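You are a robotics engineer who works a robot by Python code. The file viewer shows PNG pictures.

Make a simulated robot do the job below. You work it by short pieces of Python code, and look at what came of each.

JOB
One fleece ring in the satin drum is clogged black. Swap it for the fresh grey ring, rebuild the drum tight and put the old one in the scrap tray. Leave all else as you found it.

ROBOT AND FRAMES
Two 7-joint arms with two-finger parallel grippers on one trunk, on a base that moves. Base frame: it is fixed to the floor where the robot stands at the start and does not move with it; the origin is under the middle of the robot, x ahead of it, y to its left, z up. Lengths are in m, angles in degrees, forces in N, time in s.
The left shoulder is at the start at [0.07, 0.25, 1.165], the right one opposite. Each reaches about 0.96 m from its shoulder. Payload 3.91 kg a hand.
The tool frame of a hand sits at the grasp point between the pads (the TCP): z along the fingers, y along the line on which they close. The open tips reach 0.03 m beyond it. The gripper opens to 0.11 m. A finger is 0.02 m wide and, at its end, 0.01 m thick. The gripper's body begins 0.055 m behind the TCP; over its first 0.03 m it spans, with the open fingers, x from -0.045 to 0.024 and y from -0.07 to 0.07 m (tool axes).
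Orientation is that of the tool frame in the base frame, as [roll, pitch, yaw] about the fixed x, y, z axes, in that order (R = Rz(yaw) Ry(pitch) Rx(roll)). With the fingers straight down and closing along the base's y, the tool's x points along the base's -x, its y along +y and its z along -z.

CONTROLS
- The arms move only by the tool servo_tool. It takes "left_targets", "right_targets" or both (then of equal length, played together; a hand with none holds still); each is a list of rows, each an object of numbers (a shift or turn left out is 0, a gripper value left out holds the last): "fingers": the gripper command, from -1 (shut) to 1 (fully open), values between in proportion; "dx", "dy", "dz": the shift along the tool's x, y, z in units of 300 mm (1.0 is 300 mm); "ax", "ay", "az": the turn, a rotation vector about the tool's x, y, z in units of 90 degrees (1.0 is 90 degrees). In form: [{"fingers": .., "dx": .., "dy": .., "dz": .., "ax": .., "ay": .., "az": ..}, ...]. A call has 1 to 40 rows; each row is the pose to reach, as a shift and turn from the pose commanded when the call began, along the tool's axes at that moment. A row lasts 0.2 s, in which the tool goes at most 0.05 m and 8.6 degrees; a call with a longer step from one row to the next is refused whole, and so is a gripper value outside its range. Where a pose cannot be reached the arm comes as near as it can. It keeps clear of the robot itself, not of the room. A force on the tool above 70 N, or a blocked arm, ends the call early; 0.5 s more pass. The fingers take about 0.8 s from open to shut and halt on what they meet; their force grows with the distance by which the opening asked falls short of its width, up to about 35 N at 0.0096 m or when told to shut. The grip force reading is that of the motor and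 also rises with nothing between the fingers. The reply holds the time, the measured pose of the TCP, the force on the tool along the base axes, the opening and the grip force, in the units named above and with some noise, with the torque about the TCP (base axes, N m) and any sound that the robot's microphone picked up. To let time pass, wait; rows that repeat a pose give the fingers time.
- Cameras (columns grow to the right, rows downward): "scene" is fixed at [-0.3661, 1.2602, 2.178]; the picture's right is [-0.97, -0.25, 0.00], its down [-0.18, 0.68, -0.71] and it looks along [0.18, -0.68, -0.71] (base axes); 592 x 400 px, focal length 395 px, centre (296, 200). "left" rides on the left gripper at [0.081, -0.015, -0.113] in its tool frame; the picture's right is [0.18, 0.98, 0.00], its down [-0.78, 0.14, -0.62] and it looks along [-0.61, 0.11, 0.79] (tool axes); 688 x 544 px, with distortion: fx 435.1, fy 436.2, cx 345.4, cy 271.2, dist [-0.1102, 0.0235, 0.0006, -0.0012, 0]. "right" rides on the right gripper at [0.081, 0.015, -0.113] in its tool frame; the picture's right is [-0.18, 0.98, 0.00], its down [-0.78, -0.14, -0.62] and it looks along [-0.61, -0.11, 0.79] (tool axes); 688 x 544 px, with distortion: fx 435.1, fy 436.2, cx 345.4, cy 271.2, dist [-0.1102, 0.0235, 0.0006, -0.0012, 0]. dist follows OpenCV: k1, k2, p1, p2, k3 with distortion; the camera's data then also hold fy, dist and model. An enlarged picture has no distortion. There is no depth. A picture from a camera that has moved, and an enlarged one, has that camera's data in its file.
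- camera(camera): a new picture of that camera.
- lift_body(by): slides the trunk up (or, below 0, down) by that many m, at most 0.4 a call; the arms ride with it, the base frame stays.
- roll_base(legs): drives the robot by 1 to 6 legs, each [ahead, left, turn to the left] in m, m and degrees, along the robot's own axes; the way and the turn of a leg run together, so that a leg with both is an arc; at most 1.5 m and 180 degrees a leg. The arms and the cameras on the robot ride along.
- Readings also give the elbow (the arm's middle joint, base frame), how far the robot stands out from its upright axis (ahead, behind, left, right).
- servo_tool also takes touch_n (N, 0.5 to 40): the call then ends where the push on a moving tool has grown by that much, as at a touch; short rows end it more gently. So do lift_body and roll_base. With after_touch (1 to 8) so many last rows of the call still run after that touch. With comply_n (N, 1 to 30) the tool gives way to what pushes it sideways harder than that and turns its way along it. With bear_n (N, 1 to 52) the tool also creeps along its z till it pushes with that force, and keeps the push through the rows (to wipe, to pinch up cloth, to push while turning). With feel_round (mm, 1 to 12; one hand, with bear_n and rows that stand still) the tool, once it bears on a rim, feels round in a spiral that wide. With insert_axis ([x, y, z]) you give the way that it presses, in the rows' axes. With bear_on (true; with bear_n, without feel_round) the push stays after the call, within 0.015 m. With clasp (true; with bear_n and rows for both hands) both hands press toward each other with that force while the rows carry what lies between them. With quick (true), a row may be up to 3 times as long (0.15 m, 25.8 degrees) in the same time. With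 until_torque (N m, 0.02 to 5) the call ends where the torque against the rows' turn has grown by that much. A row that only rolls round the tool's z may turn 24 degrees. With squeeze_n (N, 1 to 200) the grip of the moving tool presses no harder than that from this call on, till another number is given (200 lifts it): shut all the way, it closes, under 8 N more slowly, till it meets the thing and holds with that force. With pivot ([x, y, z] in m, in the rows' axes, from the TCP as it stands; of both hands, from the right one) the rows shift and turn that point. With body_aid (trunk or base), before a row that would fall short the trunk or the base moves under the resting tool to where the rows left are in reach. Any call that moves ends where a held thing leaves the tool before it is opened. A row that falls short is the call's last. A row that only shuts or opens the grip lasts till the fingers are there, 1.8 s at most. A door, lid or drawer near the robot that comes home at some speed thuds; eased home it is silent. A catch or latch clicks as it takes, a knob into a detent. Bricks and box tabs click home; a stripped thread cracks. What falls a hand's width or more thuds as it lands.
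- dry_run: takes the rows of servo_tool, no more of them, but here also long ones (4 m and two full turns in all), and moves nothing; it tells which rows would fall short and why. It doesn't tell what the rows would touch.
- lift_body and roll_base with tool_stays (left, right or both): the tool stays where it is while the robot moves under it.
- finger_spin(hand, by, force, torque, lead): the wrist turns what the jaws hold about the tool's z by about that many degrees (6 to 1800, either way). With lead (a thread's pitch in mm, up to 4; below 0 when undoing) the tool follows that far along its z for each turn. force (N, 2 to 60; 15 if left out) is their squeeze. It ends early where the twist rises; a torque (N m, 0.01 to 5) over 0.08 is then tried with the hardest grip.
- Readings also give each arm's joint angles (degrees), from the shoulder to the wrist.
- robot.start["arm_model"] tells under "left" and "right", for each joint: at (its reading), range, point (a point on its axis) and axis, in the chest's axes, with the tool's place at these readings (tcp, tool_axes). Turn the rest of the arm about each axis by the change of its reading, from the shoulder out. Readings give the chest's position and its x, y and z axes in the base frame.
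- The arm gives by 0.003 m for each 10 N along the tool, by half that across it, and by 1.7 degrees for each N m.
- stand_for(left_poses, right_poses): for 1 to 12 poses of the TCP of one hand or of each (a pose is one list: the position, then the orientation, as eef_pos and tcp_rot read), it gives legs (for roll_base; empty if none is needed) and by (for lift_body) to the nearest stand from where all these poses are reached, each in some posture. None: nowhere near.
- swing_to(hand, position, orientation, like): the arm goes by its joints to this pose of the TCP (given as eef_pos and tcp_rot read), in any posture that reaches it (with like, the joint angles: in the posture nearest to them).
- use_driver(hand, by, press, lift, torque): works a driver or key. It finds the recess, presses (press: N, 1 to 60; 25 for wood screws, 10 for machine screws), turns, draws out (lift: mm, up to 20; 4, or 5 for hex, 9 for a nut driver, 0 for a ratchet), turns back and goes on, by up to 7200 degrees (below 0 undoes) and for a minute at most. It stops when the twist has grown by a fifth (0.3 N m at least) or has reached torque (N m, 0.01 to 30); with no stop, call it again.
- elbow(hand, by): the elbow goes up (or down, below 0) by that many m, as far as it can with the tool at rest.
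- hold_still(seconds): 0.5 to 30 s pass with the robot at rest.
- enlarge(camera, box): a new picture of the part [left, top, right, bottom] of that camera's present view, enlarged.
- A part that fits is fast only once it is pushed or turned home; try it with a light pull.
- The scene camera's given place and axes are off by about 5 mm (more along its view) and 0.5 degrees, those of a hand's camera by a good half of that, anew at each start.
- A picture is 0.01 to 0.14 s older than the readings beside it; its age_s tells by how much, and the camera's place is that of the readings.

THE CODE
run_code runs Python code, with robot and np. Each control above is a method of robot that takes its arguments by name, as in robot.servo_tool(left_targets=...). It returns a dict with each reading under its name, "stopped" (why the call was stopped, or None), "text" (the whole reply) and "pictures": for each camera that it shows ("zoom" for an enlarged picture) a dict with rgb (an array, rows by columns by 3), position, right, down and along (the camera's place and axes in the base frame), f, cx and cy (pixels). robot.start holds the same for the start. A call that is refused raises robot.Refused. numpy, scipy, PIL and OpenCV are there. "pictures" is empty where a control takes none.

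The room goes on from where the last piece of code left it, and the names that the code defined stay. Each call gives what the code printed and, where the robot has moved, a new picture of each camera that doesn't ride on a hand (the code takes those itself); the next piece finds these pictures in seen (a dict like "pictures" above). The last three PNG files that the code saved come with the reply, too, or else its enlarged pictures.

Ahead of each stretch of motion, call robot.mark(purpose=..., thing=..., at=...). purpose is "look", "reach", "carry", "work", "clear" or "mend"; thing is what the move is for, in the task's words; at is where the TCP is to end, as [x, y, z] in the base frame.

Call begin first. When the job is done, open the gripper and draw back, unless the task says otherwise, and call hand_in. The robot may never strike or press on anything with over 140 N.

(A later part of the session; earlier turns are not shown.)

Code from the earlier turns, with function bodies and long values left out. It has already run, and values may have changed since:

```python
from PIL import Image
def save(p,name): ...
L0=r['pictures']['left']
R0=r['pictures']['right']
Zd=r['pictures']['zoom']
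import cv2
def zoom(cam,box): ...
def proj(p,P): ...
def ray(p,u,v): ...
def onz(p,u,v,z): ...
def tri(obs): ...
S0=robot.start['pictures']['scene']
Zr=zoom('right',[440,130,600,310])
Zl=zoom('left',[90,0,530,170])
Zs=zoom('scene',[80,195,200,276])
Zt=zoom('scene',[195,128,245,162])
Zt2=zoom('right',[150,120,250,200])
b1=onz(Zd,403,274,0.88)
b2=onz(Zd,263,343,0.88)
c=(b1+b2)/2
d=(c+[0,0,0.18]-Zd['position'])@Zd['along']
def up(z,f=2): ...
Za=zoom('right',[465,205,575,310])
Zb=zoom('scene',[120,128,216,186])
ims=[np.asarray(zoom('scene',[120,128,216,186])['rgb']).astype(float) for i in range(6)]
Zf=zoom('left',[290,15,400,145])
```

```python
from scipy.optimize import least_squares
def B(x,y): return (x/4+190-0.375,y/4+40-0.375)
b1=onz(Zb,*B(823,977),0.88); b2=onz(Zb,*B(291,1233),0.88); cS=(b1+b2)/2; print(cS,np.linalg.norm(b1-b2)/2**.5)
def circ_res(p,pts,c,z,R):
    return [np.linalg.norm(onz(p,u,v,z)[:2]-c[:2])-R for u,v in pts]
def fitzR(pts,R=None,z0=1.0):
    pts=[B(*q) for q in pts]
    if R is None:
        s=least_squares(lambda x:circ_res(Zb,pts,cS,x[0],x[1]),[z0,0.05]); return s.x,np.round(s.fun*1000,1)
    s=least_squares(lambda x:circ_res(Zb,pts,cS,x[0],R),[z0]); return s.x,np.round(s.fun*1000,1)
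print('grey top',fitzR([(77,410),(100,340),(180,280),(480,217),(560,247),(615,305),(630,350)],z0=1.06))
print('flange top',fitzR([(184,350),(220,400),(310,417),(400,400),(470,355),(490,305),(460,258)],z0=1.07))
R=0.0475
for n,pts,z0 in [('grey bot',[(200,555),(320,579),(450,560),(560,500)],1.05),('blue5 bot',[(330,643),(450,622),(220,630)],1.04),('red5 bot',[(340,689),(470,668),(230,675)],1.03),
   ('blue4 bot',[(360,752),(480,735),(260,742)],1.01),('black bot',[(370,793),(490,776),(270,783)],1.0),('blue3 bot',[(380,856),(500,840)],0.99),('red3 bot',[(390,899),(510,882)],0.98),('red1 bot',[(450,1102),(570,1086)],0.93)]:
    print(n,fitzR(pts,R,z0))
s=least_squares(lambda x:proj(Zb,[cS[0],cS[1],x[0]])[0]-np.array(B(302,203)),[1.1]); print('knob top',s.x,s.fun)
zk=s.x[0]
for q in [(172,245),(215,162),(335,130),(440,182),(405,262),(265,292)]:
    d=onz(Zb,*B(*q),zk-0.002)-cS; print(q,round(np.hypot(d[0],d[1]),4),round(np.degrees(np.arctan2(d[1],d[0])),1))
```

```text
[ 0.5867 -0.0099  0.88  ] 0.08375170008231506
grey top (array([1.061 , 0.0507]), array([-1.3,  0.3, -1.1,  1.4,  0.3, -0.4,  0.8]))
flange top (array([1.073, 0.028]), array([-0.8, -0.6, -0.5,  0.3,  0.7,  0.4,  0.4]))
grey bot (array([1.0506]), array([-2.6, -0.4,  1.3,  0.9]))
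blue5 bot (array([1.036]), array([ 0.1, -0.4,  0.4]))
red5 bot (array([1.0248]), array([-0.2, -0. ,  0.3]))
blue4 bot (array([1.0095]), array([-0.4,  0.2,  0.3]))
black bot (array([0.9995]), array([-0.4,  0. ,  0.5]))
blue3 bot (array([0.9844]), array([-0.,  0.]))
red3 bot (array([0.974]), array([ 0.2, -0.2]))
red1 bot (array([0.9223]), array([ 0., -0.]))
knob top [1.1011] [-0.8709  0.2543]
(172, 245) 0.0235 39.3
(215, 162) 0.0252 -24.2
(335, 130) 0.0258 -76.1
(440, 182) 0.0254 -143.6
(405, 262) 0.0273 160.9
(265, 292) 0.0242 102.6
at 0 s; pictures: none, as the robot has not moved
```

```python
from scipy.spatial.transform import Rotation as Rot, Slerp
import time
def RM(rpy): return Rot.from_euler('xyz',rpy,degrees=True).as_matrix()
def RPY(R): return Rot.from_matrix(R).as_euler('xyz',degrees=True)
def Rz(a): return Rot.from_euler('z',a,degrees=True).as_matrix()
def Rx(a): return Rot.from_euler('x',a,degrees=True).as_matrix()
def Ry(a): return Rot.from_euler('y',a,degrees=True).as_matrix()
DOWN=np.diag([-1.,1,-1])
def down(yaw): return Rz(yaw)@DOWN
def meas(r,h): return np.array(r[h+'_eef_pos'],float),RM(r[h+'_tcp_rot'])
CMD={h:meas(robot.start,h) for h in ('left','right')}
AM=robot.start['arm_model']
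def fk(h,q,allpts=False):
    m=AM[h]; R=np.eye(3); t=np.zeros(3); pts=[]
    for i in range(7):
        p=np.array(m['point'][i]); a=np.array(m['axis'][i]); a=a/np.linalg.norm(a)
        pts.append(R@p+t)
        Ri=Rot.from_rotvec(a*np.radians(q[i]-m['at'][i])).as_matrix()
        t=t+R@(p-Ri@p); R=R@Ri
    P=R@np.array(m['tcp'])+t; RR=R@np.array(m['tool_axes']).T
    return (P,RR,pts) if allpts else (P,RR)
def ik(h,p,R,q0,chest=np.array([0.0037,0.0008,1.1638]),wm=0.02):
    lo,hi=np.array(AM[h]['range']).T; mid=(lo+hi)/2; half=(hi-lo)/2
    def f(q):
        P,RR=fk(h,q)
        return np.r_[(P+chest-p)*100,Rot.from_matrix(RR@R.T).as_rotvec()*30,wm*((q-mid)/half)**3*3,0.0005*(q-q0)]
    s=least_squares(f,np.clip(q0,lo+.1,hi-.1),bounds=(lo,hi)); P,RR,pts=fk(h,s.x,True)
    return np.round(s.x),round(np.linalg.norm(P+chest-p),4),np.round(pts[3]+chest,2)
for dz in (0,0.12):
    ch=np.array([0.0037,0.0008,1.1638+dz]); print('trunk',dz)
    q=np.array(AM['right']['at'])
    for p,yw in [([0.57,-0.01,1.14],10),([0.57,-0.01,1.03],10),([0.55,-0.17,0.88],10),([0.5,-0.25,1.14],10)]:
        print('R',p,ik('right',np.array(p),down(yw),q,ch))
    q=np.array(AM['left']['at'])
    for p,R in [([0.57,-0.01,1.12],down(90)),([0.57,-0.01,1.02],down(90)),([0.45,0.3,0.89],down(55)),([0.66,0.3,0.91],down(100)),([0.66,0.3,1.0],down(100)),([0.57,-0.01,1.1],Rx(-90)@down(90)),([0.57,-0.01,1.0],Rx(-90)@down(90)),([0.57,-0.01,1.0],Rz(30)@Rx(-90)@down(90)),([0.57,-0.01,1.0],Rz(60)@Rx(-90)@down(90))]:
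        o=ik('left',np.array(p),R,q,ch); q=o[0]; print('L',p,R[:,2].round(2),R[:,0].round(2),o)
for i in range(3):
    r=robot.camera(camera='right'); print({k:v for k,v in r.items() if k in('time_s','right_eef_pos','right_tcp_rot')}, r['pictures']['right']['position'])
print(r.keys())
```

```text
trunk 0
R [0.57, -0.01, 1.14] (array([ 109.,   18.,  -91.,   89.,  -72.,   95., -118.]), np.float64(0.0), array([ 0.44, -0.35,  1.29]))
R [0.57, -0.01, 1.03] (array([  98.,   19.,  -92.,   93.,  -82.,   90., -116.]), np.float64(0.0), array([ 0.45, -0.36,  1.22]))
R [0.55, -0.17, 0.88] (array([  81.,   41.,  -93.,  106.,  -99.,   84., -124.]), np.float64(0.0), array([ 0.38, -0.5 ,  1.11]))
R [0.5, -0.25, 1.14] (array([ 109.,   53.,  -88.,  113.,  -72.,  101., -129.]), np.float64(0.0), array([ 0.31, -0.56,  1.25]))
L [0.57, -0.01, 1.12] [ 0.  0. -1.] [-0. -1.  0.] (array([112.,  15., -98.,  88., -68.,  89., -19.]), np.float64(0.0), array([0.43, 0.33, 1.31]))
L [0.57, -0.01, 1.02] [ 0.  0. -1.] [-0. -1.  0.] (array([ 105.,   15., -103.,   92.,  -76.,   81.,  -16.]), np.float64(0.0), array([0.45, 0.34, 1.26]))
L [0.45, 0.3, 0.89] [ 0.  0. -1.] [-0.57 -0.82  0.  ] (array([  88.,   65., -103.,  125.,  -99.,   79.,  -65.]), np.float64(0.0), array([0.25, 0.61, 1.16]))
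L [0.66, 0.3, 0.91] [ 0.  0. -1.] [ 0.17 -0.98  0.  ] (array([ 89.,  45., -98.,  85., -90.,  81., -40.]), np.float64(0.0), array([0.37, 0.52, 1.16]))
L [0.66, 0.3, 1.0] [ 0.  0. -1.] [ 0.17 -0.98  0.  ] (array([ 98.,  45., -99.,  85., -84.,  87., -40.]), np.float64(0.0), array([0.36, 0.52, 1.21]))
L [0.57, -0.01, 1.1] [ 0. -1. -0.] [-0. -0.  1.] (array([ 56.,  34., -54., 103., -51.,  39., -57.]), np.float64(0.0), array([0.36, 0.46, 0.98]))
L [0.57, -0.01, 1.0] [ 0. -1. -0.] [-0. -0.  1.] (array([ 45.,  32., -53.,  99., -51.,  41., -70.]), np.float64(0.0), array([0.33, 0.45, 0.93]))
L [0.57, -0.01, 1.0] [ 0.5  -0.87 -0.  ] [-0. -0.  1.] (array([  23.,   19.,  -32.,  115., -118.,   35.,  -24.]), np.float64(0.0), array([0.23, 0.37, 0.82]))
L [0.57, -0.01, 1.0] [ 0.87 -0.5  -0.  ] [ 0. -0.  1.] (array([   2.,  -19.,  -17.,  122., -164.,   44.,  -29.]), np.float64(0.0), array([0.1 , 0.12, 0.79]))
trunk 0.12
R [0.57, -0.01, 1.14] (array([  97.,   19.,  -93.,   93.,  -83.,   89., -116.]), np.float64(0.0), array([ 0.45, -0.36,  1.33]))
R [0.57, -0.01, 1.03] (array([  86.,   19.,  -95.,   93.,  -94.,   84., -115.]), np.float64(0.0), array([ 0.45, -0.36,  1.26]))
R [0.55, -0.17, 0.88] (array([  69.,   38.,  -95.,   99., -109.,   76., -126.]), np.float64(0.0), array([ 0.37, -0.48,  1.17]))
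R [0.5, -0.25, 1.14] (array([  94.,   55.,  -88.,  118.,  -85.,   94., -128.]), np.float64(0.0), array([ 0.31, -0.57,  1.3 ]))
L [0.57, -0.01, 1.12] [ 0.  0. -1.] [-0. -1.  0.] (array([ 98.,  16., -97.,  92., -82.,  85., -15.]), np.float64(0.0), array([0.46, 0.34, 1.34]))
L [0.57, -0.01, 1.02] [ 0.  0. -1.] [-0. -1.  0.] (array([  91.,   15., -102.,   91.,  -89.,   78.,  -14.]), np.float64(0.0), array([0.46, 0.34, 1.29]))
L [0.45, 0.3, 0.89] [ 0.  0. -1.] [-0.57 -0.82  0.  ] (array([  72.,   61., -102.,  117., -112.,   70.,  -64.]), np.float64(0.0), array([0.27, 0.59, 1.22]))
L [0.66, 0.3, 0.91] [ 0.  0. -1.] [ 0.17 -0.98  0.  ] (array([ 75.,  42., -94.,  79., -99.,  74., -42.]), np.float64(0.0), array([0.37, 0.5 , 1.2 ]))
L [0.66, 0.3, 1.0] [ 0.  0. -1.] [ 0.17 -0.98  0.  ] (array([ 84.,  45., -95.,  84., -93.,  81., -40.]), np.float64(0.0), array([0.37, 0.52, 1.25]))
L [0.57, -0.01, 1.1] [ 0. -1. -0.] [-0. -0.  1.] (array([ 41.,  30., -48.,  97., -55.,  45., -70.]), np.float64(0.0), array([0.31, 0.43, 1.02]))
L [0.57, -0.01, 1.0] [ 0. -1. -0.] [-0. -0.  1.] (array([ 33.,  26., -48.,  88., -53.,  49., -84.]), np.float64(0.0), array([0.28, 0.41, 0.99]))
L [0.57, -0.01, 1.0] [ 0.5  -0.87 -0.  ] [-0. -0.  1.] (array([ 23.,  28., -47., 104., -93.,  15., -51.]), np.float64(0.0), array([0.22, 0.42, 0.96]))
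L [0.57, -0.01, 1.0] [ 0.87 -0.5  -0.  ] [ 0. -0.  1.] (array([  -4.,  -11.,  -18.,  111., -150.,   26.,  -39.]), np.float64(0.0), array([0.06, 0.17, 0.89]))
{} [ 0.3121 -0.1459  1.2563]
{} [ 0.3121 -0.1459  1.2563]
{} [ 0.3121 -0.1459  1.2563]
dict_keys(['stopped', 'text', 'taken', 'pictures'])
at 0 s; pictures: none, as the robot has not moved
```

```python
from scipy.interpolate import PchipInterpolator
FING={'left':1.0,'right':1.0}
LAST={}
def gap2f(g): return float(np.clip(2*g/0.11-1,-1,1))
def row(h,p,R,f=None,base=None):
    p0,R0_=base if base is not None else CMD[h]
    d=R0_.T@(np.array(p)-p0)/0.3; a=Rot.from_matrix(R0_.T@R).as_rotvec()/(np.pi/2)
    o=dict(dx=float(d[0]),dy=float(d[1]),dz=float(d[2]),ax=float(a[0]),ay=float(a[1]),az=float(a[2]))
    if f is not None: o['fingers']=float(np.clip(f,-1,1))
    return o
def plan(h,wps,v=0.04,w=7.5,n=None,ramp=0.25):
    """wps: list of (p,R,f); smooth path through them, eased at both ends"""
    P=[CMD[h][0]]+[np.array(x[0],float) for x in wps]; Rs=[CMD[h][1]]+[x[1] for x in wps]
    F=[FING[h]]
    for x in wps: F.append(F[-1] if len(x)<3 or x[2] is None else x[2])
    seg=[max(np.linalg.norm(P[i+1]-P[i])/v,np.degrees(Rot.from_matrix(Rs[i].T@Rs[i+1]).magnitude())/w,1e-3) for i in range(len(wps))]
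    T=np.r_[0,np.cumsum(seg)]
    ip=PchipInterpolator(T,np.array(P)) ; sl=Slerp(T,Rot.from_matrix(np.array(Rs)))
    N=n or max(2,int(np.ceil(T[-1]/(1-ramp))))
    while True:
        t=np.arange(1,N+1)/N; a=ramp; vm=1/(1-a)
        s=np.where(t<a,vm*t*t/(2*a),np.where(t>1-a,1-vm*(1-t)**2/(2*a),vm*(t-a/2))) if a>0 else t
        s=np.clip(s*T[-1],0,T[-1]); ps=ip(s); rs=sl(s).as_matrix(); fs=np.interp(s,T,F)
        pp=np.vstack([P[0],ps]); rr=np.concatenate([[Rs[0]],rs])
        if np.linalg.norm(np.diff(pp,axis=0),axis=1).max()<0.049 and max(np.degrees(Rot.from_matrix(rr[i].T@rr[i+1]).magnitude()) for i in range(N))<8.5: break
        N+=1
    chg=any(abs(f-F[0])>1e-9 for f in F)
    return [(ps[i],rs[i],fs[i] if chg else None) for i in range(N)]
def show(r,hs=('left','right')):
    print('t',r['time_s'],'stopped:',r['stopped'])
    for h in hs:
        if h+'_eef_pos' in r:
            p,R=meas(r,h)
            print(' ',h,p,r[h+'_tcp_rot'],'err mm',np.round((p-CMD[h][0])*1000,1),'F',r[h+'_ft_force'],'T',r[h+'_wrist_torque'],'gap',r[h+'_finger_gap'],'grip',r[h+'_grasp_force'],'q',r[h+'_joint angles'])
def run(paths,dry=False,verbose=False,**kw):
    args={h+'_targets':[row(h,*x) for x in pl] for h,pl in paths.items()}
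    if dry:
        r=robot.dry_run(**args); print(r['text']); return r
    r=robot.servo_tool(**args,**kw); LAST['r']=r
    for h,pl in paths.items():
        if r['stopped'] is None: CMD[h]=(np.array(pl[-1][0]),pl[-1][1])
        else: CMD[h]=meas(r,h)
        fs=[x[2] for x in pl if x[2] is not None]
        if fs: FING[h]=fs[-1]
    if verbose or r['stopped']: print(r['text'])
    else: show(r,paths.keys())
    return r
def go(h,wps,v=0.04,w=7.5,n=None,ramp=0.25,**kw): return run({h:plan(h,wps,v,w,n,ramp)},**kw)
PICS={}
def pic(cam,name,z=None):
    p=robot.camera(camera=cam)['pictures'][cam]
    if cam!='scene' and 'r' in LAST: p['tool']=meas(LAST['r'],cam)
    PICS[name]=p; save(p,name+'.png'); return p
wp=[([0.50,-0.045,1.17],down(-28),1.0)]
go('right',wp,dry=True)
robot.mark(purpose='reach',thing='star knob of the satin drum',at=[0.57,-0.01,1.10])
r=go('right',wp,verbose=True)
p=pic('right','r1')
```

```text
every row is in reach
time_s: 2.3
left_eef_pos: [0.6306, 0.3028, 1.2147]
left_tcp_rot: [-180.0, -0.1, 180.0]
left_ft_force: [0.8, 0.4, 0.1]
left_wrist_torque: [-0.01, -0.04, -0.01]
left_finger_gap: 0.11
left_grasp_force: 0.0
left_joint angles: [104.3, 43.2, -75.5, 82.1, -82.3, 115.2, -138.0]
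left_elbow: [0.3651, 0.5094, 1.2512]
right_eef_pos: [0.4973, -0.0456, 1.1693]
right_tcp_rot: [179.8, -0.1, 152.2]
right_ft_force: [0.7, 0.0, -0.4]
right_wrist_torque: [-0.04, 0.01, 0.0]
right_finger_gap: 0.11
right_grasp_force: 0.0
right_joint angles: [108.3, 25.4, -82.1, 103.9, -70.1, 100.6, -70.6]
right_elbow: [0.4202, -0.4006, 1.2856]
right joints allow a turn about the tool's z of: [280.0, -100.0]
trunk travel left (down, up): [-0.6, 0.34]
robot x, y, heading: [-0.0015, 0.0039, -0.1]
stands out: [0.689, 0.29, 0.591, 0.471]
chest position: [0.0045, 0.0003, 1.1672]
chest axes: [[1.0, 0.0001, -0.0042], [-0.0001, 1.0, -0.0007], [0.0042, 0.0007, 1.0]]
at 2 s; pictures: scene, r1.png
```

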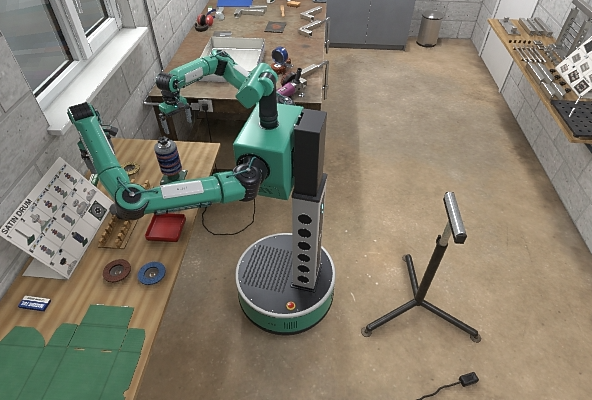

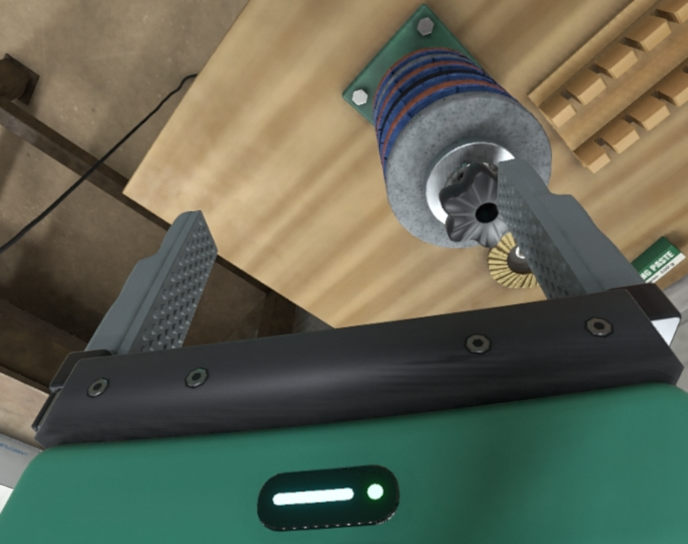

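```python
def zp(cam,box,name,f=1):
    z=zoom(cam,box); 
    if cam!='scene' and 'r' in LAST: z['tool']=meas(LAST['r'],cam)
    PICS[name]=z
    Image.fromarray(up(z,f) if f!=1 else np.asarray(z['rgb'])).save(name+'.png'); return z
A1=zp('right',[375,85,565,260],'A1')
A2=zp('right',[325,0,485,125],'A2')
A3=zp('right',[70,140,230,260],'A3')
p=PICS['r1']; pt,Rt=p['tool']; print(Rt.T@(p['position']-pt),Rt.T@p['right'],Rt.T@p['down'],Rt.T@p['along'])
pt,Rt=meas(robot.start,'right'); p=R0; print(Rt.T@(p['position']-pt),Rt.T@p['right'],Rt.T@p['down'],Rt.T@p['along'])
```

```text
[ 0.0809  0.015  -0.1125] [-0.1793  0.9838 -0.0005] [-0.7749 -0.1414 -0.6161] [-0.6062 -0.11    0.7877]
[ 0.0803  0.0151 -0.1121] [-0.1783  0.984  -0.    ] [-0.7754 -0.1405 -0.6156] [-0.6058 -0.1097  0.788 ]
at 2 s; pictures: A1.png, A2.png, A3.png
```

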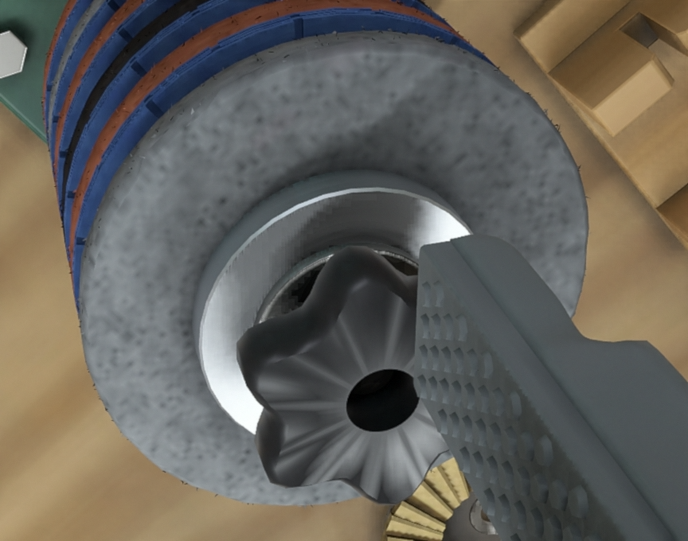

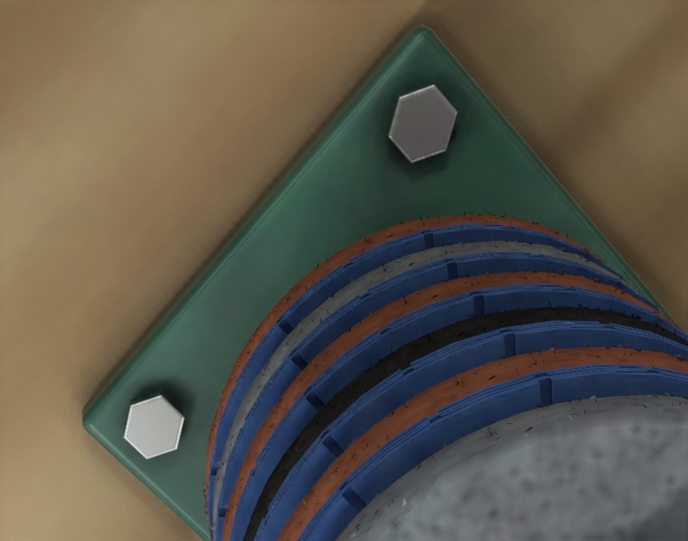

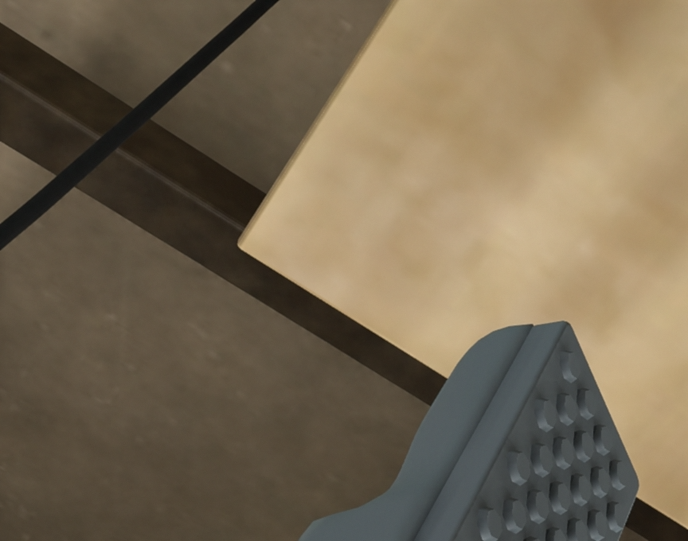

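```python
print(tri([(Zr,193,198),(A2,154,427)]))
print(tri([(Zr,445.5,119),(A2,423,124)]))
print(tri([(Zt2,285,263),(A3,239,244)]))
bA,_=tri([(Zr,193,198),(A2,154,427)]); bB,_=tri([(Zr,445.5,119),(A2,423,124)])
e=bB-bA; print(np.linalg.norm(e),np.degrees(np.arctan2(e[1],e[0])))
cR=(bA+bB)/2+np.array([e[1],-e[0],0])/2; print(cR)
for z in (1.08,1.085,1.09,1.095,1.1): print(z,onz(A1,383,400,z))
# nominal mount
def mount(side):
    s=1 if side=='right' else -1
    al=np.array([-0.606,-0.110*s,0.788]); al/=np.linalg.norm(al)
    ri=np.array([-0.1786*s,0.9839,0.0]); ri-=al*(ri@al); ri/=np.linalg.norm(ri)
    return np.array([0.081,0.015*s,-0.113]),np.stack([ri,np.cross(al,ri),al],1)
tc,Rc=mount('right')
def intool(p,u,v,side='right'):
    t,Rm=mount(side); Rw=np.stack([p['right'],p['down'],p['along']],1)
    return t,Rm@Rw.T@ray(p,u,v)
for (pp,u,v,y) in [(A3,568,322,-0.055),(A3,638,487,-0.055),(A1,420,246,0.055),(A1,415,385,0.055)]:
    t,d=intool(pp,u,v); print('on y',t+d*(y-t[1])/d[1],'on z',t+d*(0.03-t[2])/d[2])
```

```text
(array([ 0.5349, -0.056 ,  0.8656]), [array([ 0.9, -1.3]), array([-0.1,  2.6])])
(array([0.5207, 0.0267, 0.865 ]), [array([ 0.8, -0.9]), array([-0.2,  2.2])])
(array([ 0.4539, -0.3296,  0.8506]), [array([ 2.8, -5.6]), array([0.1, 3.6])])
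0.08393303016569006 99.79298113720834
[ 0.5691 -0.0075  0.8653]
1.08 [ 0.5728 -0.0067  1.08  ]
1.085 [ 0.5694 -0.0064  1.085 ]
1.09 [ 0.5659 -0.0061  1.09  ]
1.095 [ 0.5624 -0.0058  1.095 ]
1.1 [ 0.559  -0.0055  1.1   ]
on y [ 0.0086 -0.055   0.0324] on z [ 0.0098 -0.0538  0.03  ]
on y [-0.0108 -0.055   0.0317] on z [-0.0097 -0.0542  0.03  ]
on y [0.0137 0.055  0.0222] on z [0.0098 0.0573 0.03  ]
on y [-0.0041  0.055   0.0218] on z [-0.0092  0.0574  0.03  ]
at 2 s; pictures: none, as the robot has not moved
```

```python
r=go('right',[([0.569,-0.0075,1.135],down(-80),gap2f(0.07))])
p=pic('right','r2')
B1=zp('right',[240,90,480,310],'B1')
```

```text
t 5.3 stopped: None
  right [ 0.5677 -0.0058  1.1365] [-179.7, -0.1, 100.0] err mm [-1.3  1.7  1.5] F [-0.2, -0.6, -0.7] T [0.02, 0.01, 0.04] gap 0.0697 grip 0.1 q [108.7, 18.0, -90.3, 90.1, -72.2, 95.3, -27.2]
at 5 s; pictures: scene, r2.png, B1.png
```

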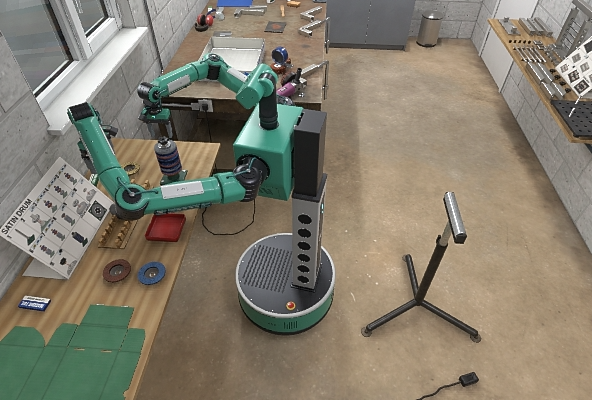

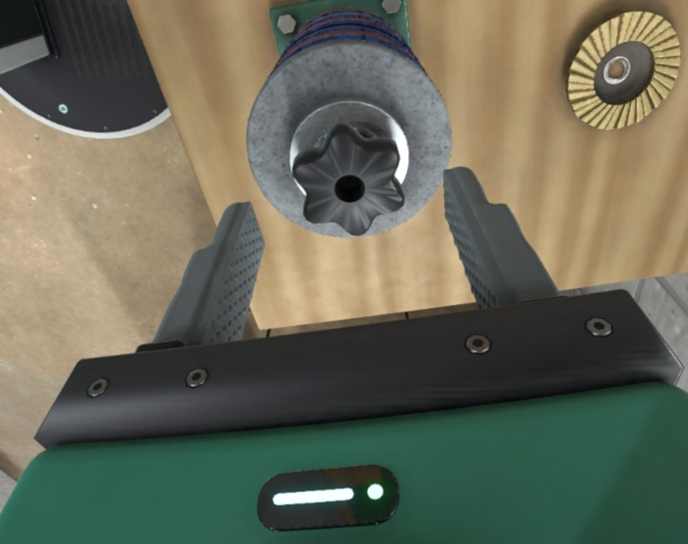

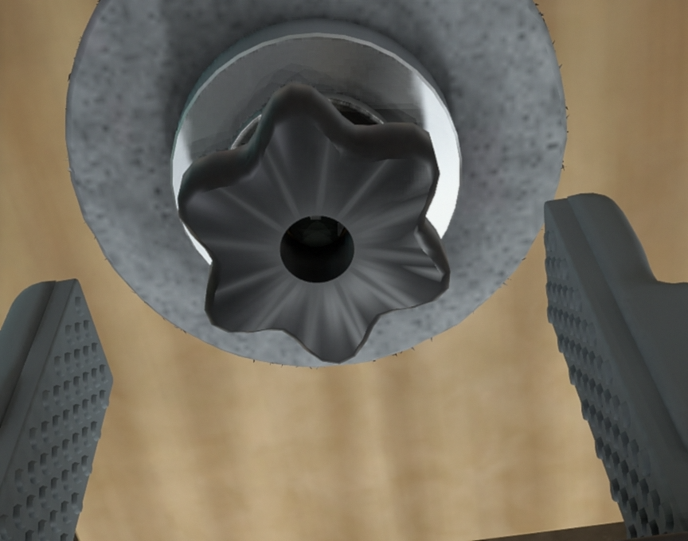

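```python
B2=zp('right',[255,0,425,130],'B2')
B3=zp('right',[240,30,460,245],'B3',1.5)
def toolpose(p,side):
    t,Rm=mount(side); Rw=np.stack([p['right'],p['down'],p['along']],1)
    U,_,Vt=np.linalg.svd(Rw); Rw=U@Vt
    Rt=Rw@Rm.T; return p['position']-Rt@t,Rt
for p in (R0,PICS['r1'],PICS['r2']):
    a,b=toolpose(p,'right'); print(a,RPY(b), p.get('tool',[0])[0])
print(tri([(A1,383,400),(B1,317,249)]))
```

```text
[ 0.3929 -0.1611  1.1432] [-179.9036   -0.1138 -179.9808] 0
[ 0.4974 -0.0456  1.1688] [179.7768  -0.0751 152.1627] [ 0.4973 -0.0456  1.1693]
[ 0.5682 -0.0079  1.1333] [-179.8011   -0.0743  100.1962] [ 0.5677 -0.0058  1.1365]
(array([ 0.5695, -0.0071,  1.0859]), [array([-2.1,  5.7]), array([-3.1, -5.3])])
at 5 s; pictures: B2.png, B3.png
```

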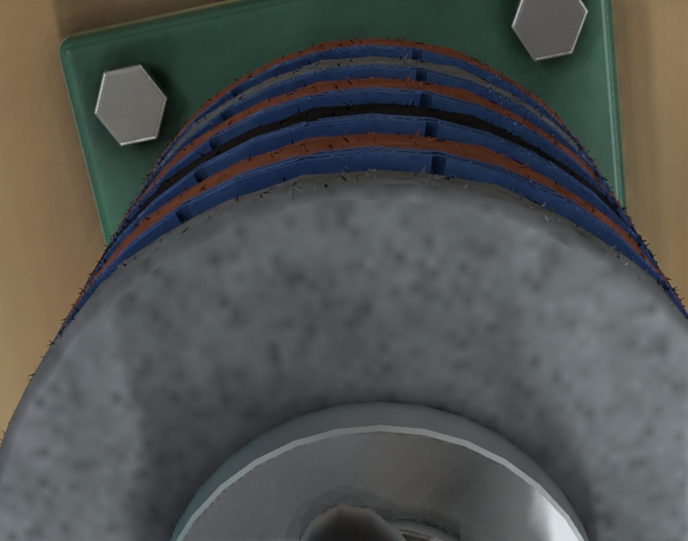

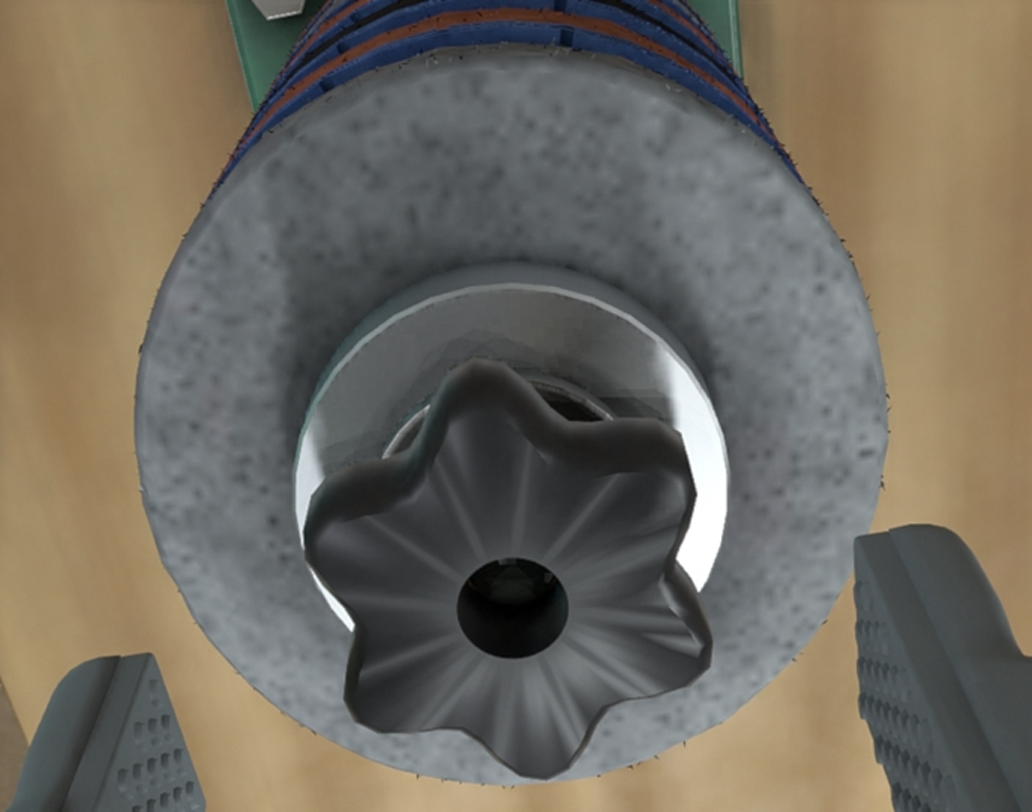

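```python
CAL={'right':np.zeros(6),'left':np.zeros(6)}
def corr(p,side,x=None):
    x=CAL[side] if x is None else x
    pt,Rt=toolpose(p,side); t,Rm=mount(side)
    Rw=Rt@Rot.from_rotvec(x[3:]).as_matrix()@Rm
    q={k:v for k,v in p.items()}; q['position']=pt+Rt@(t+x[:3]); q['right'],q['down'],q['along']=Rw.T
    return q
def rerr(q,X,u,v):
    d=ray(q,u,v); w=X-q['position']; e=w/np.linalg.norm(w)-d
    return np.array([e@q['right'],e@q['down']])
obs={'A':[(Zr,193,198),(A2,154,427)],'B':[(Zr,445.5,119),(A2,423,124),(B2,131,104)],'C':[(B2,550,22)],'K':[(A1,383,400),(B1,317,249)],'T':[(Zt2,285,263),(A3,239,244)]}
tips=[(A3,568,322,[1,-0.055]),(A3,638,487,[-1,-0.055]),(A1,420,246,[1,0.055]),(A1,415,385,[-1,0.055]),(B1,77,279,[1,-0.035]),(B1,112,383,[-1,-0.035]),(B1,545,203,[1,0.035])]
def unpack(x):
    c=x[6:8]; zb,s,th,zk=x[8:12]; Q=Rz(th)
    X={n:np.r_[c,zb]+Q@np.array([a*s/2,b*s/2,0]) for n,(a,b) in dict(A=(-1,-1),B=(-1,1),C=(1,1)).items()}
    X['K']=np.r_[c,zk]; X['T']=x[12:15]; return X
def f(x):
    X=unpack(x); o=[]
    for n,l in obs.items():
        for p,u,v in l: o+=list(rerr(corr(p,'right',x[:6]),X[n],u,v)/0.001)
    for p,u,v,(sx,y) in tips:
        pt,Rt=toolpose(p,'right'); o+=list(rerr(corr(p,'right',x[:6]),pt+Rt@np.array([sx*x[15],y+np.sign(y)*x[16],x[17]]),u,v)/0.0015)
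    o+=list(x[:3]/0.003)+list(x[3:6]/0.005)+[(x[15]-0.0097)/0.0005,x[16]/0.0005,(x[17]-0.03)/0.0007]
    return np.array(o)
s=least_squares(f,np.r_[np.zeros(6),0.569,-0.0075,0.865,0.084,9.8,1.086,0.454,-0.33,0.85,0.0097,0,0.03],x_scale=0.001)
print(s.x); print(np.round(s.fun,1)); CAL['right']=s.x[:6].copy(); C=s.x[6:8].copy()
print(np.sqrt(np.diag(np.linalg.inv(s.jac.T@s.jac))))
q=corr(B3,'right')
for uv in [(306,550),(346,700),(547,779),(711,655),(690,470)]:
    d=onz(q,uv[0]/1.5,uv[1]/1.5,s.x[11]-0.002)[:2]-C; print(np.hypot(*d).round(4),np.degrees(np.arctan2(d[1],d[0])).round(1))
```

```text
[-0.0005 -0.0026  0.0003 -0.0043  0.0013 -0.0017  0.5682 -0.0085  0.8663
  0.0831  9.6543  1.0858  0.4544 -0.3305  0.8488  0.0096  0.0006  0.03  ]
[ 1.4 -1.2 -0.1  1.   0.2  0.3 -0.4  2.  -0.3 -1.7 -0.5 -2.1 -2.   1.8
 -0.4 -0.7  0.9 -1.8  0.   2.4 -0.5  0.4  0.3 -0.2  0.9  0.   0.4  0.8
  0.4  0.3  1.1 -1.  -0.5 -0.5 -0.2 -0.9  0.1 -0.9  0.3 -0.3 -0.2  1.2
 -0.1]
[0.0007 0.0003 0.0011 0.0013 0.0021 0.0014 0.0002 0.0003 0.0014 0.0004
 0.2687 0.0009 0.0008 0.0012 0.0023 0.0001 0.0003 0.0007]
0.0237 165.4
0.0237 -146.1
0.0248 -79.6
0.0243 -17.2
0.0245 38.6
at 5 s; pictures: none, as the robot has not moved
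```

```python
def fitc(views,z0,R0_,c=None,R=None):
    def f(x):
        return np.array([np.linalg.norm(onz(q,u,v,x[0])[:2]-C)-(R or x[1]) for q,pts in views for u,v in pts]+[1e-6*x[1]])
    s=least_squares(f,[z0,R0_],x_scale=0.001); return s.x,np.round(s.fun[:-1]*1000,1)
qB=corr(B3,'right'); qA=corr(A1,'right'); qB2=corr(B2,'right'); qA2=corr(A2,'right')
sc=lambda l,f=1.5:[(u/f,v/f) for u,v in l]
print('flange top',fitc([(qB,sc([(297,480),(330,378),(420,307),(510,287),(620,315),(700,395),(727,490),(705,585),(350,630)])),(qA,[(201,330),(230,255),(290,212),(360,190),(440,207),(220,395),(250,430)])],1.058,0.027))
print('grey top (sil)',fitc([(qB,sc([(135,420),(165,570),(280,717),(420,775),(600,778),(790,660),(870,520),(887,420)])),(qA,[(82,330),(105,410),(180,480),(280,504),(585,200),(582,280)])],1.047,0.05))
print('flange bottom',fitc([(qB,sc([(510,260),(420,280),(600,277)])),(qA,[(350,169),(260,200),(210,260)])],1.048,0.027,R=0.0275))
# overlay rings on scene zoom
def overlay(p,circles,name,f=2,c=None,crop=None):
    im=up(p,f).copy(); th=np.linspace(0,2*np.pi,120); c=C if c is None else c
    for z,R,col in circles:
        uv=(proj(p,np.c_[c[0]+R*np.cos(th),c[1]+R*np.sin(th),np.full(120,z)])+0.5)*f-0.5
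        for a in uv: cv2.circle(im,(int(round(a[0])),int(round(a[1]))),1,col,-1)
    if crop: im=im[crop[1]:crop[3],crop[0]:crop[2]]
    Image.fromarray(im).save(name)
Zs2=zp('scene',[125,105,221,170],'Zs2',2)
```

```text
flange top (array([1.0576, 0.0272]), array([-0.2, -0.1, -0.5, -0.5, -0.4, -0.3,  0.2,  0.8,  0.6, -0.1,  0.8,
        0. ,  0.5,  0.7, -1.1, -0.3]))
grey top (sil) (array([1.0474, 0.0493]), array([-0.3,  0. ,  0.9,  0. ,  0.7, -0.3, -0.3, -0. ,  0.1, -0. , -0.5,
       -1.1,  0.6,  0.2]))
flange bottom (array([1.0481, 0.    ]), array([-0.4, -0.4, -0.1,  0.5,  0.4, -0.5]))
at 5 s; pictures: Zs2.png
```

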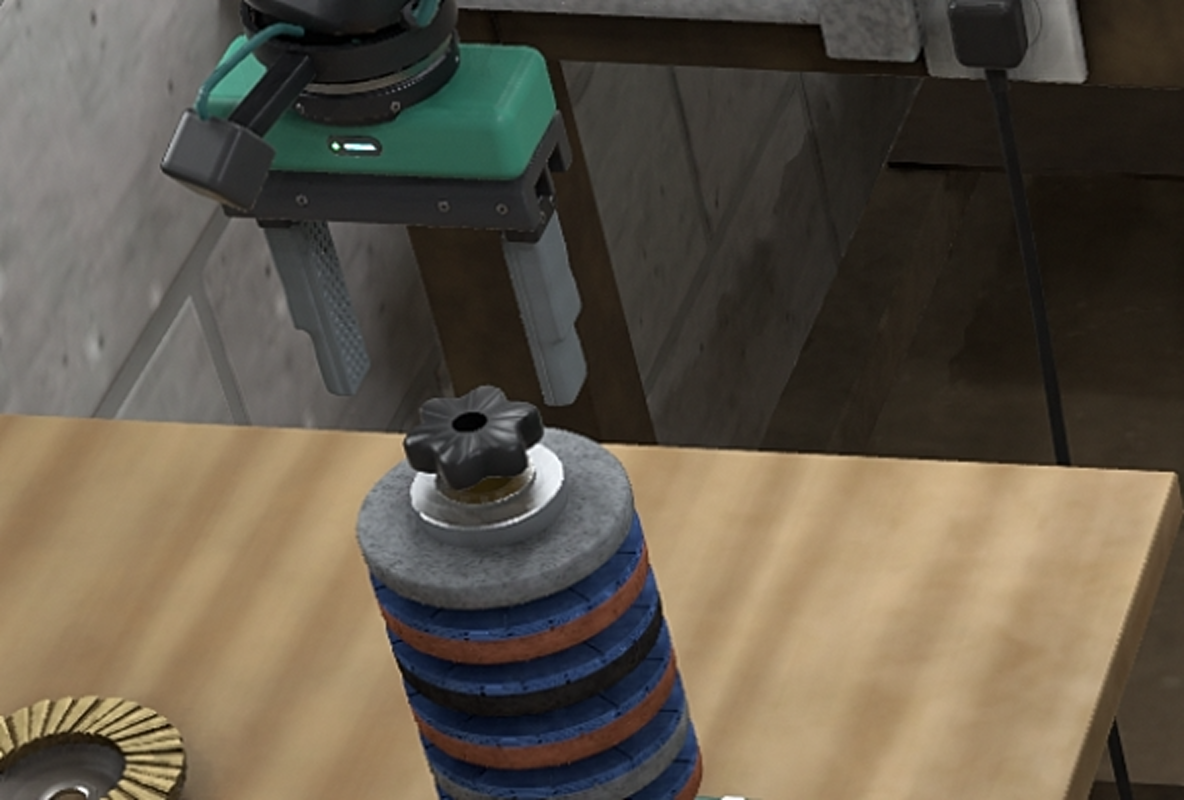

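```python
def sync(h):
    p=robot.camera(camera=h)['pictures'][h]; return toolpose(p,h)
def hold(h,f,n=1,**kw):
    return run({h:[(CMD[h][0],CMD[h][1],f)]*n},**kw)
CMD['right']=sync('right')
robot.mark(purpose='reach',thing='star knob of the satin drum',at=[C[0],C[1],1.096])
r=go('right',[([C[0],C[1],1.096],down(-80),gap2f(0.058))],v=0.015)
r=hold('right',-1)
a,b=sync('right'); print(a,RPY(b))
p=pic('right','r3')
```

```text
t 6.7 stopped: None
  right [ 0.5672 -0.0082  1.0979] [179.8, 0.0, 99.8] err mm [-1.   0.3  1.9] F [0.2, -0.3, -0.8] T [-0.03, -0.02, -0.03] gap 0.0585 grip 0.1 q [106.1, 18.7, -92.8, 92.8, -75.1, 91.6, -25.8]
t 7.6 stopped: None
  right [ 0.5688 -0.0079  1.0969] [179.7, 0.0, 99.8] err mm [0.6 0.6 0.9] F [1.3, -0.9, 0.7] T [0.07, -0.04, 0.07] gap 0.0431 grip 35.4 q [106.2, 18.6, -92.7, 92.8, -75.1, 91.6, -25.8]
[ 0.5681 -0.0083  1.0968] [179.7191   0.133   99.7541]
at 8 s; pictures: scene, r3.png
```

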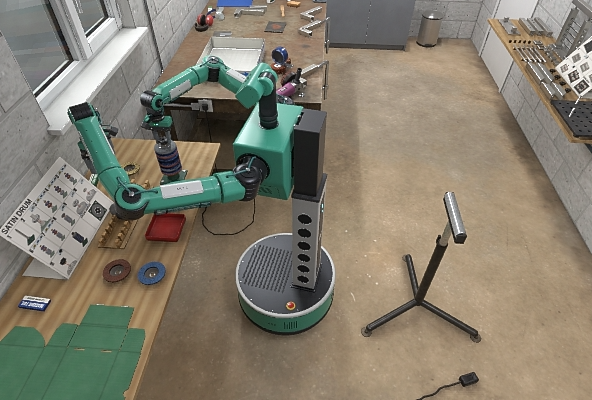

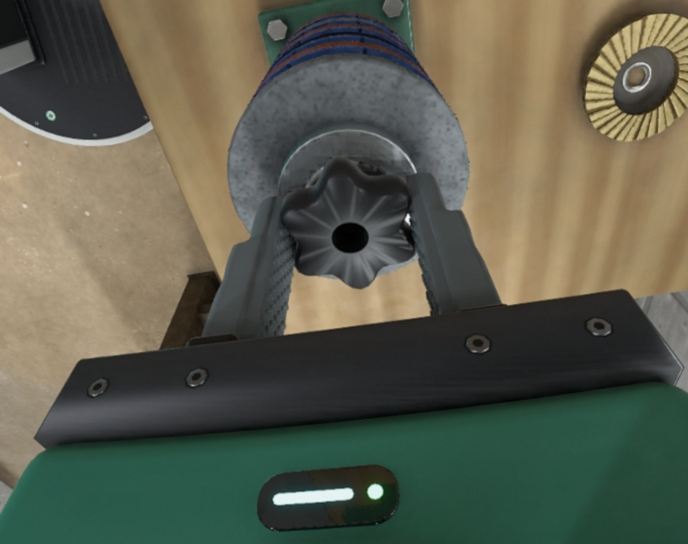

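```python
K0=zp('right',[250,130,450,310],'K0')
robot.mark(purpose='work',thing='star knob of the satin drum',at=[C[0],C[1],1.11])
r=go('right',[([C[0],C[1],1.096],down(-72))],w=3)
a,b=sync('right'); print(a,RPY(b))
K1=zp('right',[250,130,450,310],'K1')
```

```text
t 8.6 stopped: None
  right [ 0.5688 -0.0079  1.0969] [179.7, 0.1, 107.5] err mm [0.6 0.6 0.9] F [1.2, 1.4, -0.4] T [-0.05, -0.05, -0.09] gap 0.0432 grip 34.5 q [105.6, 18.7, -92.0, 92.8, -75.6, 92.1, -33.4]
[ 0.5676 -0.0067  1.0957] [179.7423   0.0422 107.4613]
at 9 s; pictures: scene, K0.png, K1.png
```

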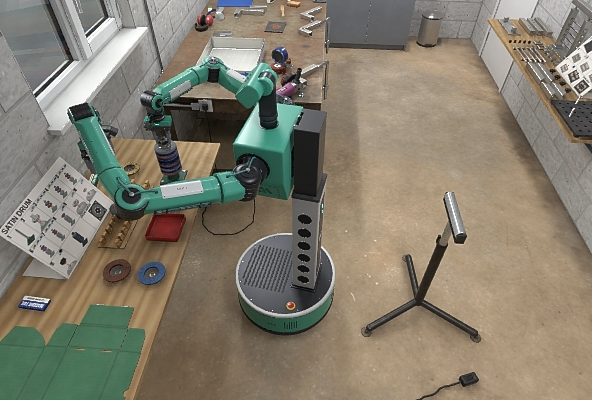

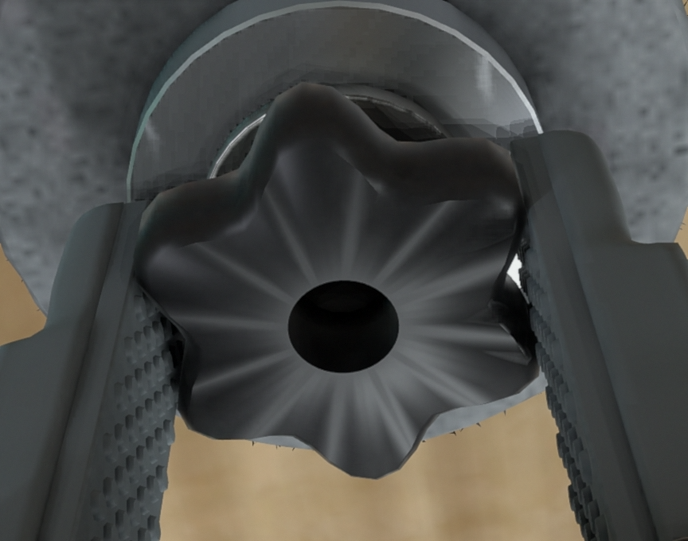

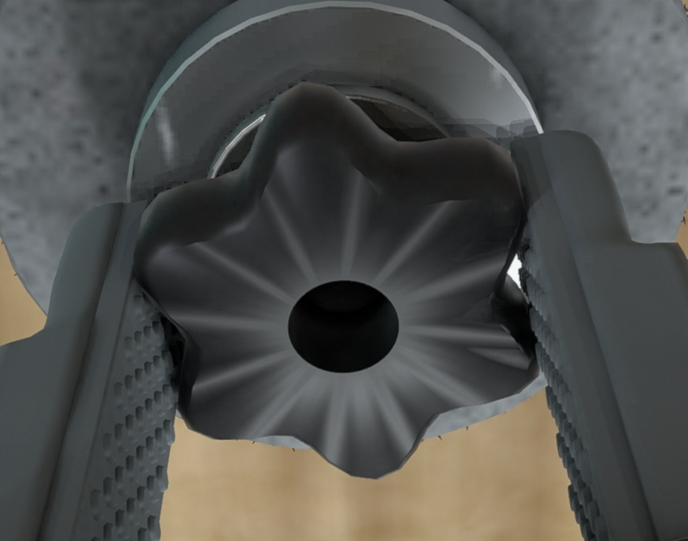

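```python
r=robot.finger_spin(hand='right',by=-1800,lead=-1.5,force=15,torque=0.5); LAST['r']=r
print(r['text'])
p=pic('right','r4')
Zs2=zp('scene',[125,105,221,170],'Zs2',2)
```

```text
time_s: 69.6
left_eef_pos: [0.6304, 0.3028, 1.2144]
left_tcp_rot: [-179.9, -0.1, 180.0]
left_ft_force: [-0.5, -0.1, 0.4]
left_mean force: [-0.05, -0.11, 0.29]
left_wrist_torque: [0.01, 0.02, 0.0]
left_finger_gap: 0.11
left_grasp_force: 0.1
left_joint angles: [103.8, 43.6, -75.6, 82.9, -82.5, 114.6, -137.8]
left_elbow: [0.3622, 0.5112, 1.2475]
right_eef_pos: [0.5685, -0.0089, 1.1021]
right_tcp_rot: [179.1, -0.3, -132.0]
right_ft_force: [0.0, 0.2, 0.5]
right_mean force: [-0.52, 0.11, 0.01]
right_wrist_torque: [0.01, -0.04, 0.04]
right_finger_gap: 0.0657
right_grasp_force: 0.1
right_joint angles: [93.3, 17.6, -76.3, 92.3, -85.4, 104.2, -152.4]
right_elbow: [0.4567, -0.3542, 1.1988]
trunk travel left (down, up): [-0.606, 0.334]
robot x, y, heading: [-0.0015, 0.0039, -0.1]
stands out: [0.688, 0.29, 0.594, 0.425]
chest position: [0.0052, 0.0003, 1.1745]
chest axes: [[1.0, 0.0, -0.0044], [0.0, 1.0, -0.001], [0.0044, 0.001, 1.0]]
fingers rolled: -840.0
strokes: 6
at 70 s; pictures: scene, r4.png, Zs2.png
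```

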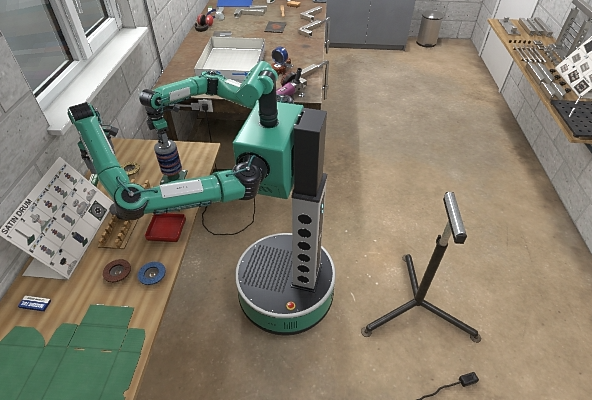

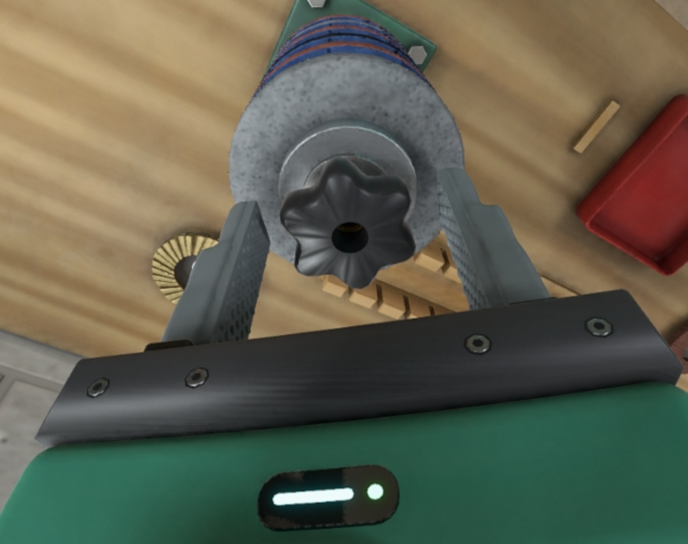

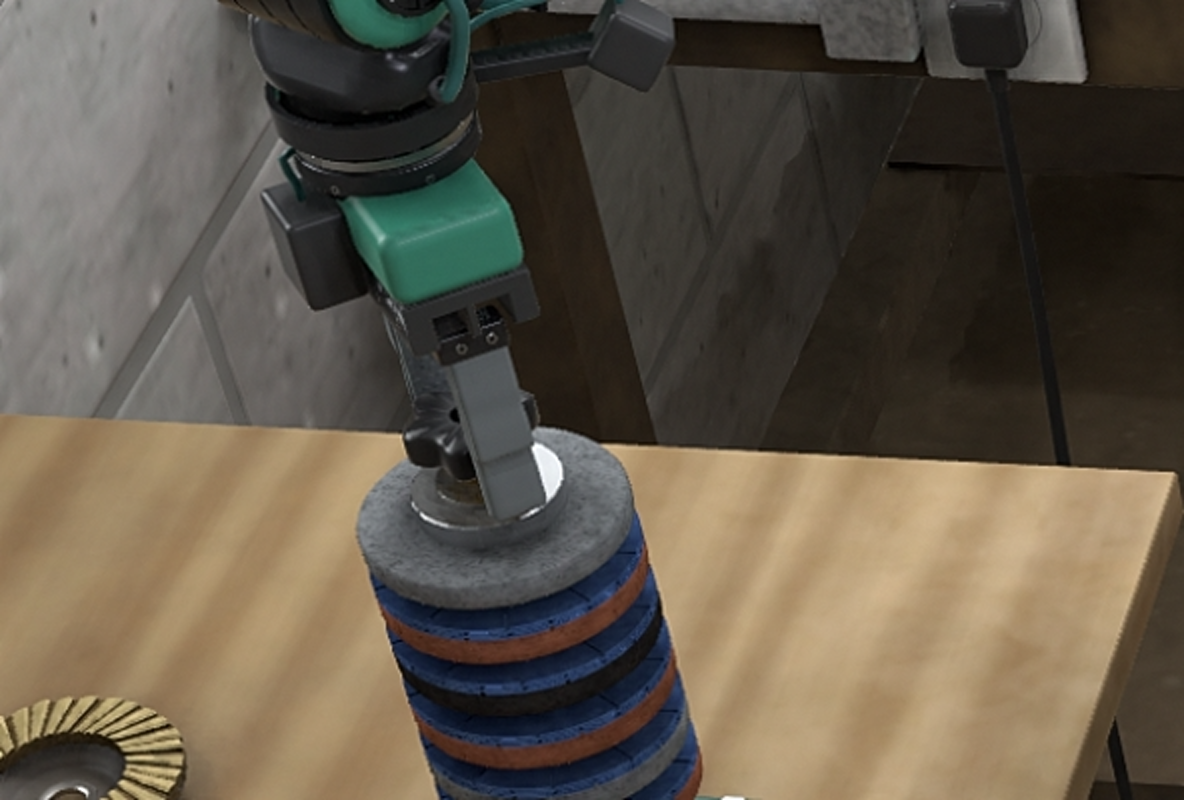

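```python
r=robot.finger_spin(hand='right',by=-1800,lead=-1.5,force=15); LAST['r']=r
print(r['text'])
p=pic('right','r5')
Zs2=zp('scene',[125,105,221,170],'Zs2',2)
```

```text
time_s: 143.1
left_eef_pos: [0.6304, 0.3028, 1.2144]
left_tcp_rot: [-179.9, -0.1, 180.0]
left_ft_force: [-0.2, -0.3, -0.3]
left_mean force: [0.07, 0.24, -0.09]
left_wrist_torque: [-0.01, -0.01, -0.02]
left_finger_gap: 0.11
left_grasp_force: 0.0
left_joint angles: [103.7, 43.6, -75.7, 82.9, -82.5, 114.5, -137.8]
left_elbow: [0.3625, 0.5113, 1.2531]
right_eef_pos: [0.5681, -0.0088, 1.1059]
right_tcp_rot: [179.9, -0.9, -141.3]
right_ft_force: [0.6, 0.1, 0.1]
right_mean force: [-0.34, 0.01, -0.14]
right_wrist_torque: [0.03, 0.0, 0.0]
right_finger_gap: 0.0666
right_grasp_force: 0.2
right_joint angles: [95.3, 17.5, -78.4, 91.8, -83.9, 103.6, -143.2]
right_elbow: [0.4565, -0.3539, 1.2132]
trunk travel left (down, up): [-0.61, 0.33]
robot x, y, heading: [-0.0015, 0.0039, -0.1]
stands out: [0.688, 0.29, 0.594, 0.423]
chest position: [0.0052, 0.0003, 1.1749]
chest axes: [[1.0, 0.0, -0.0044], [0.0, 1.0, -0.001], [0.0044, 0.001, 1.0]]
fingers rolled: -890.0
strokes: 6
at 143 s; pictures: scene, r5.png, Zs2.png
```

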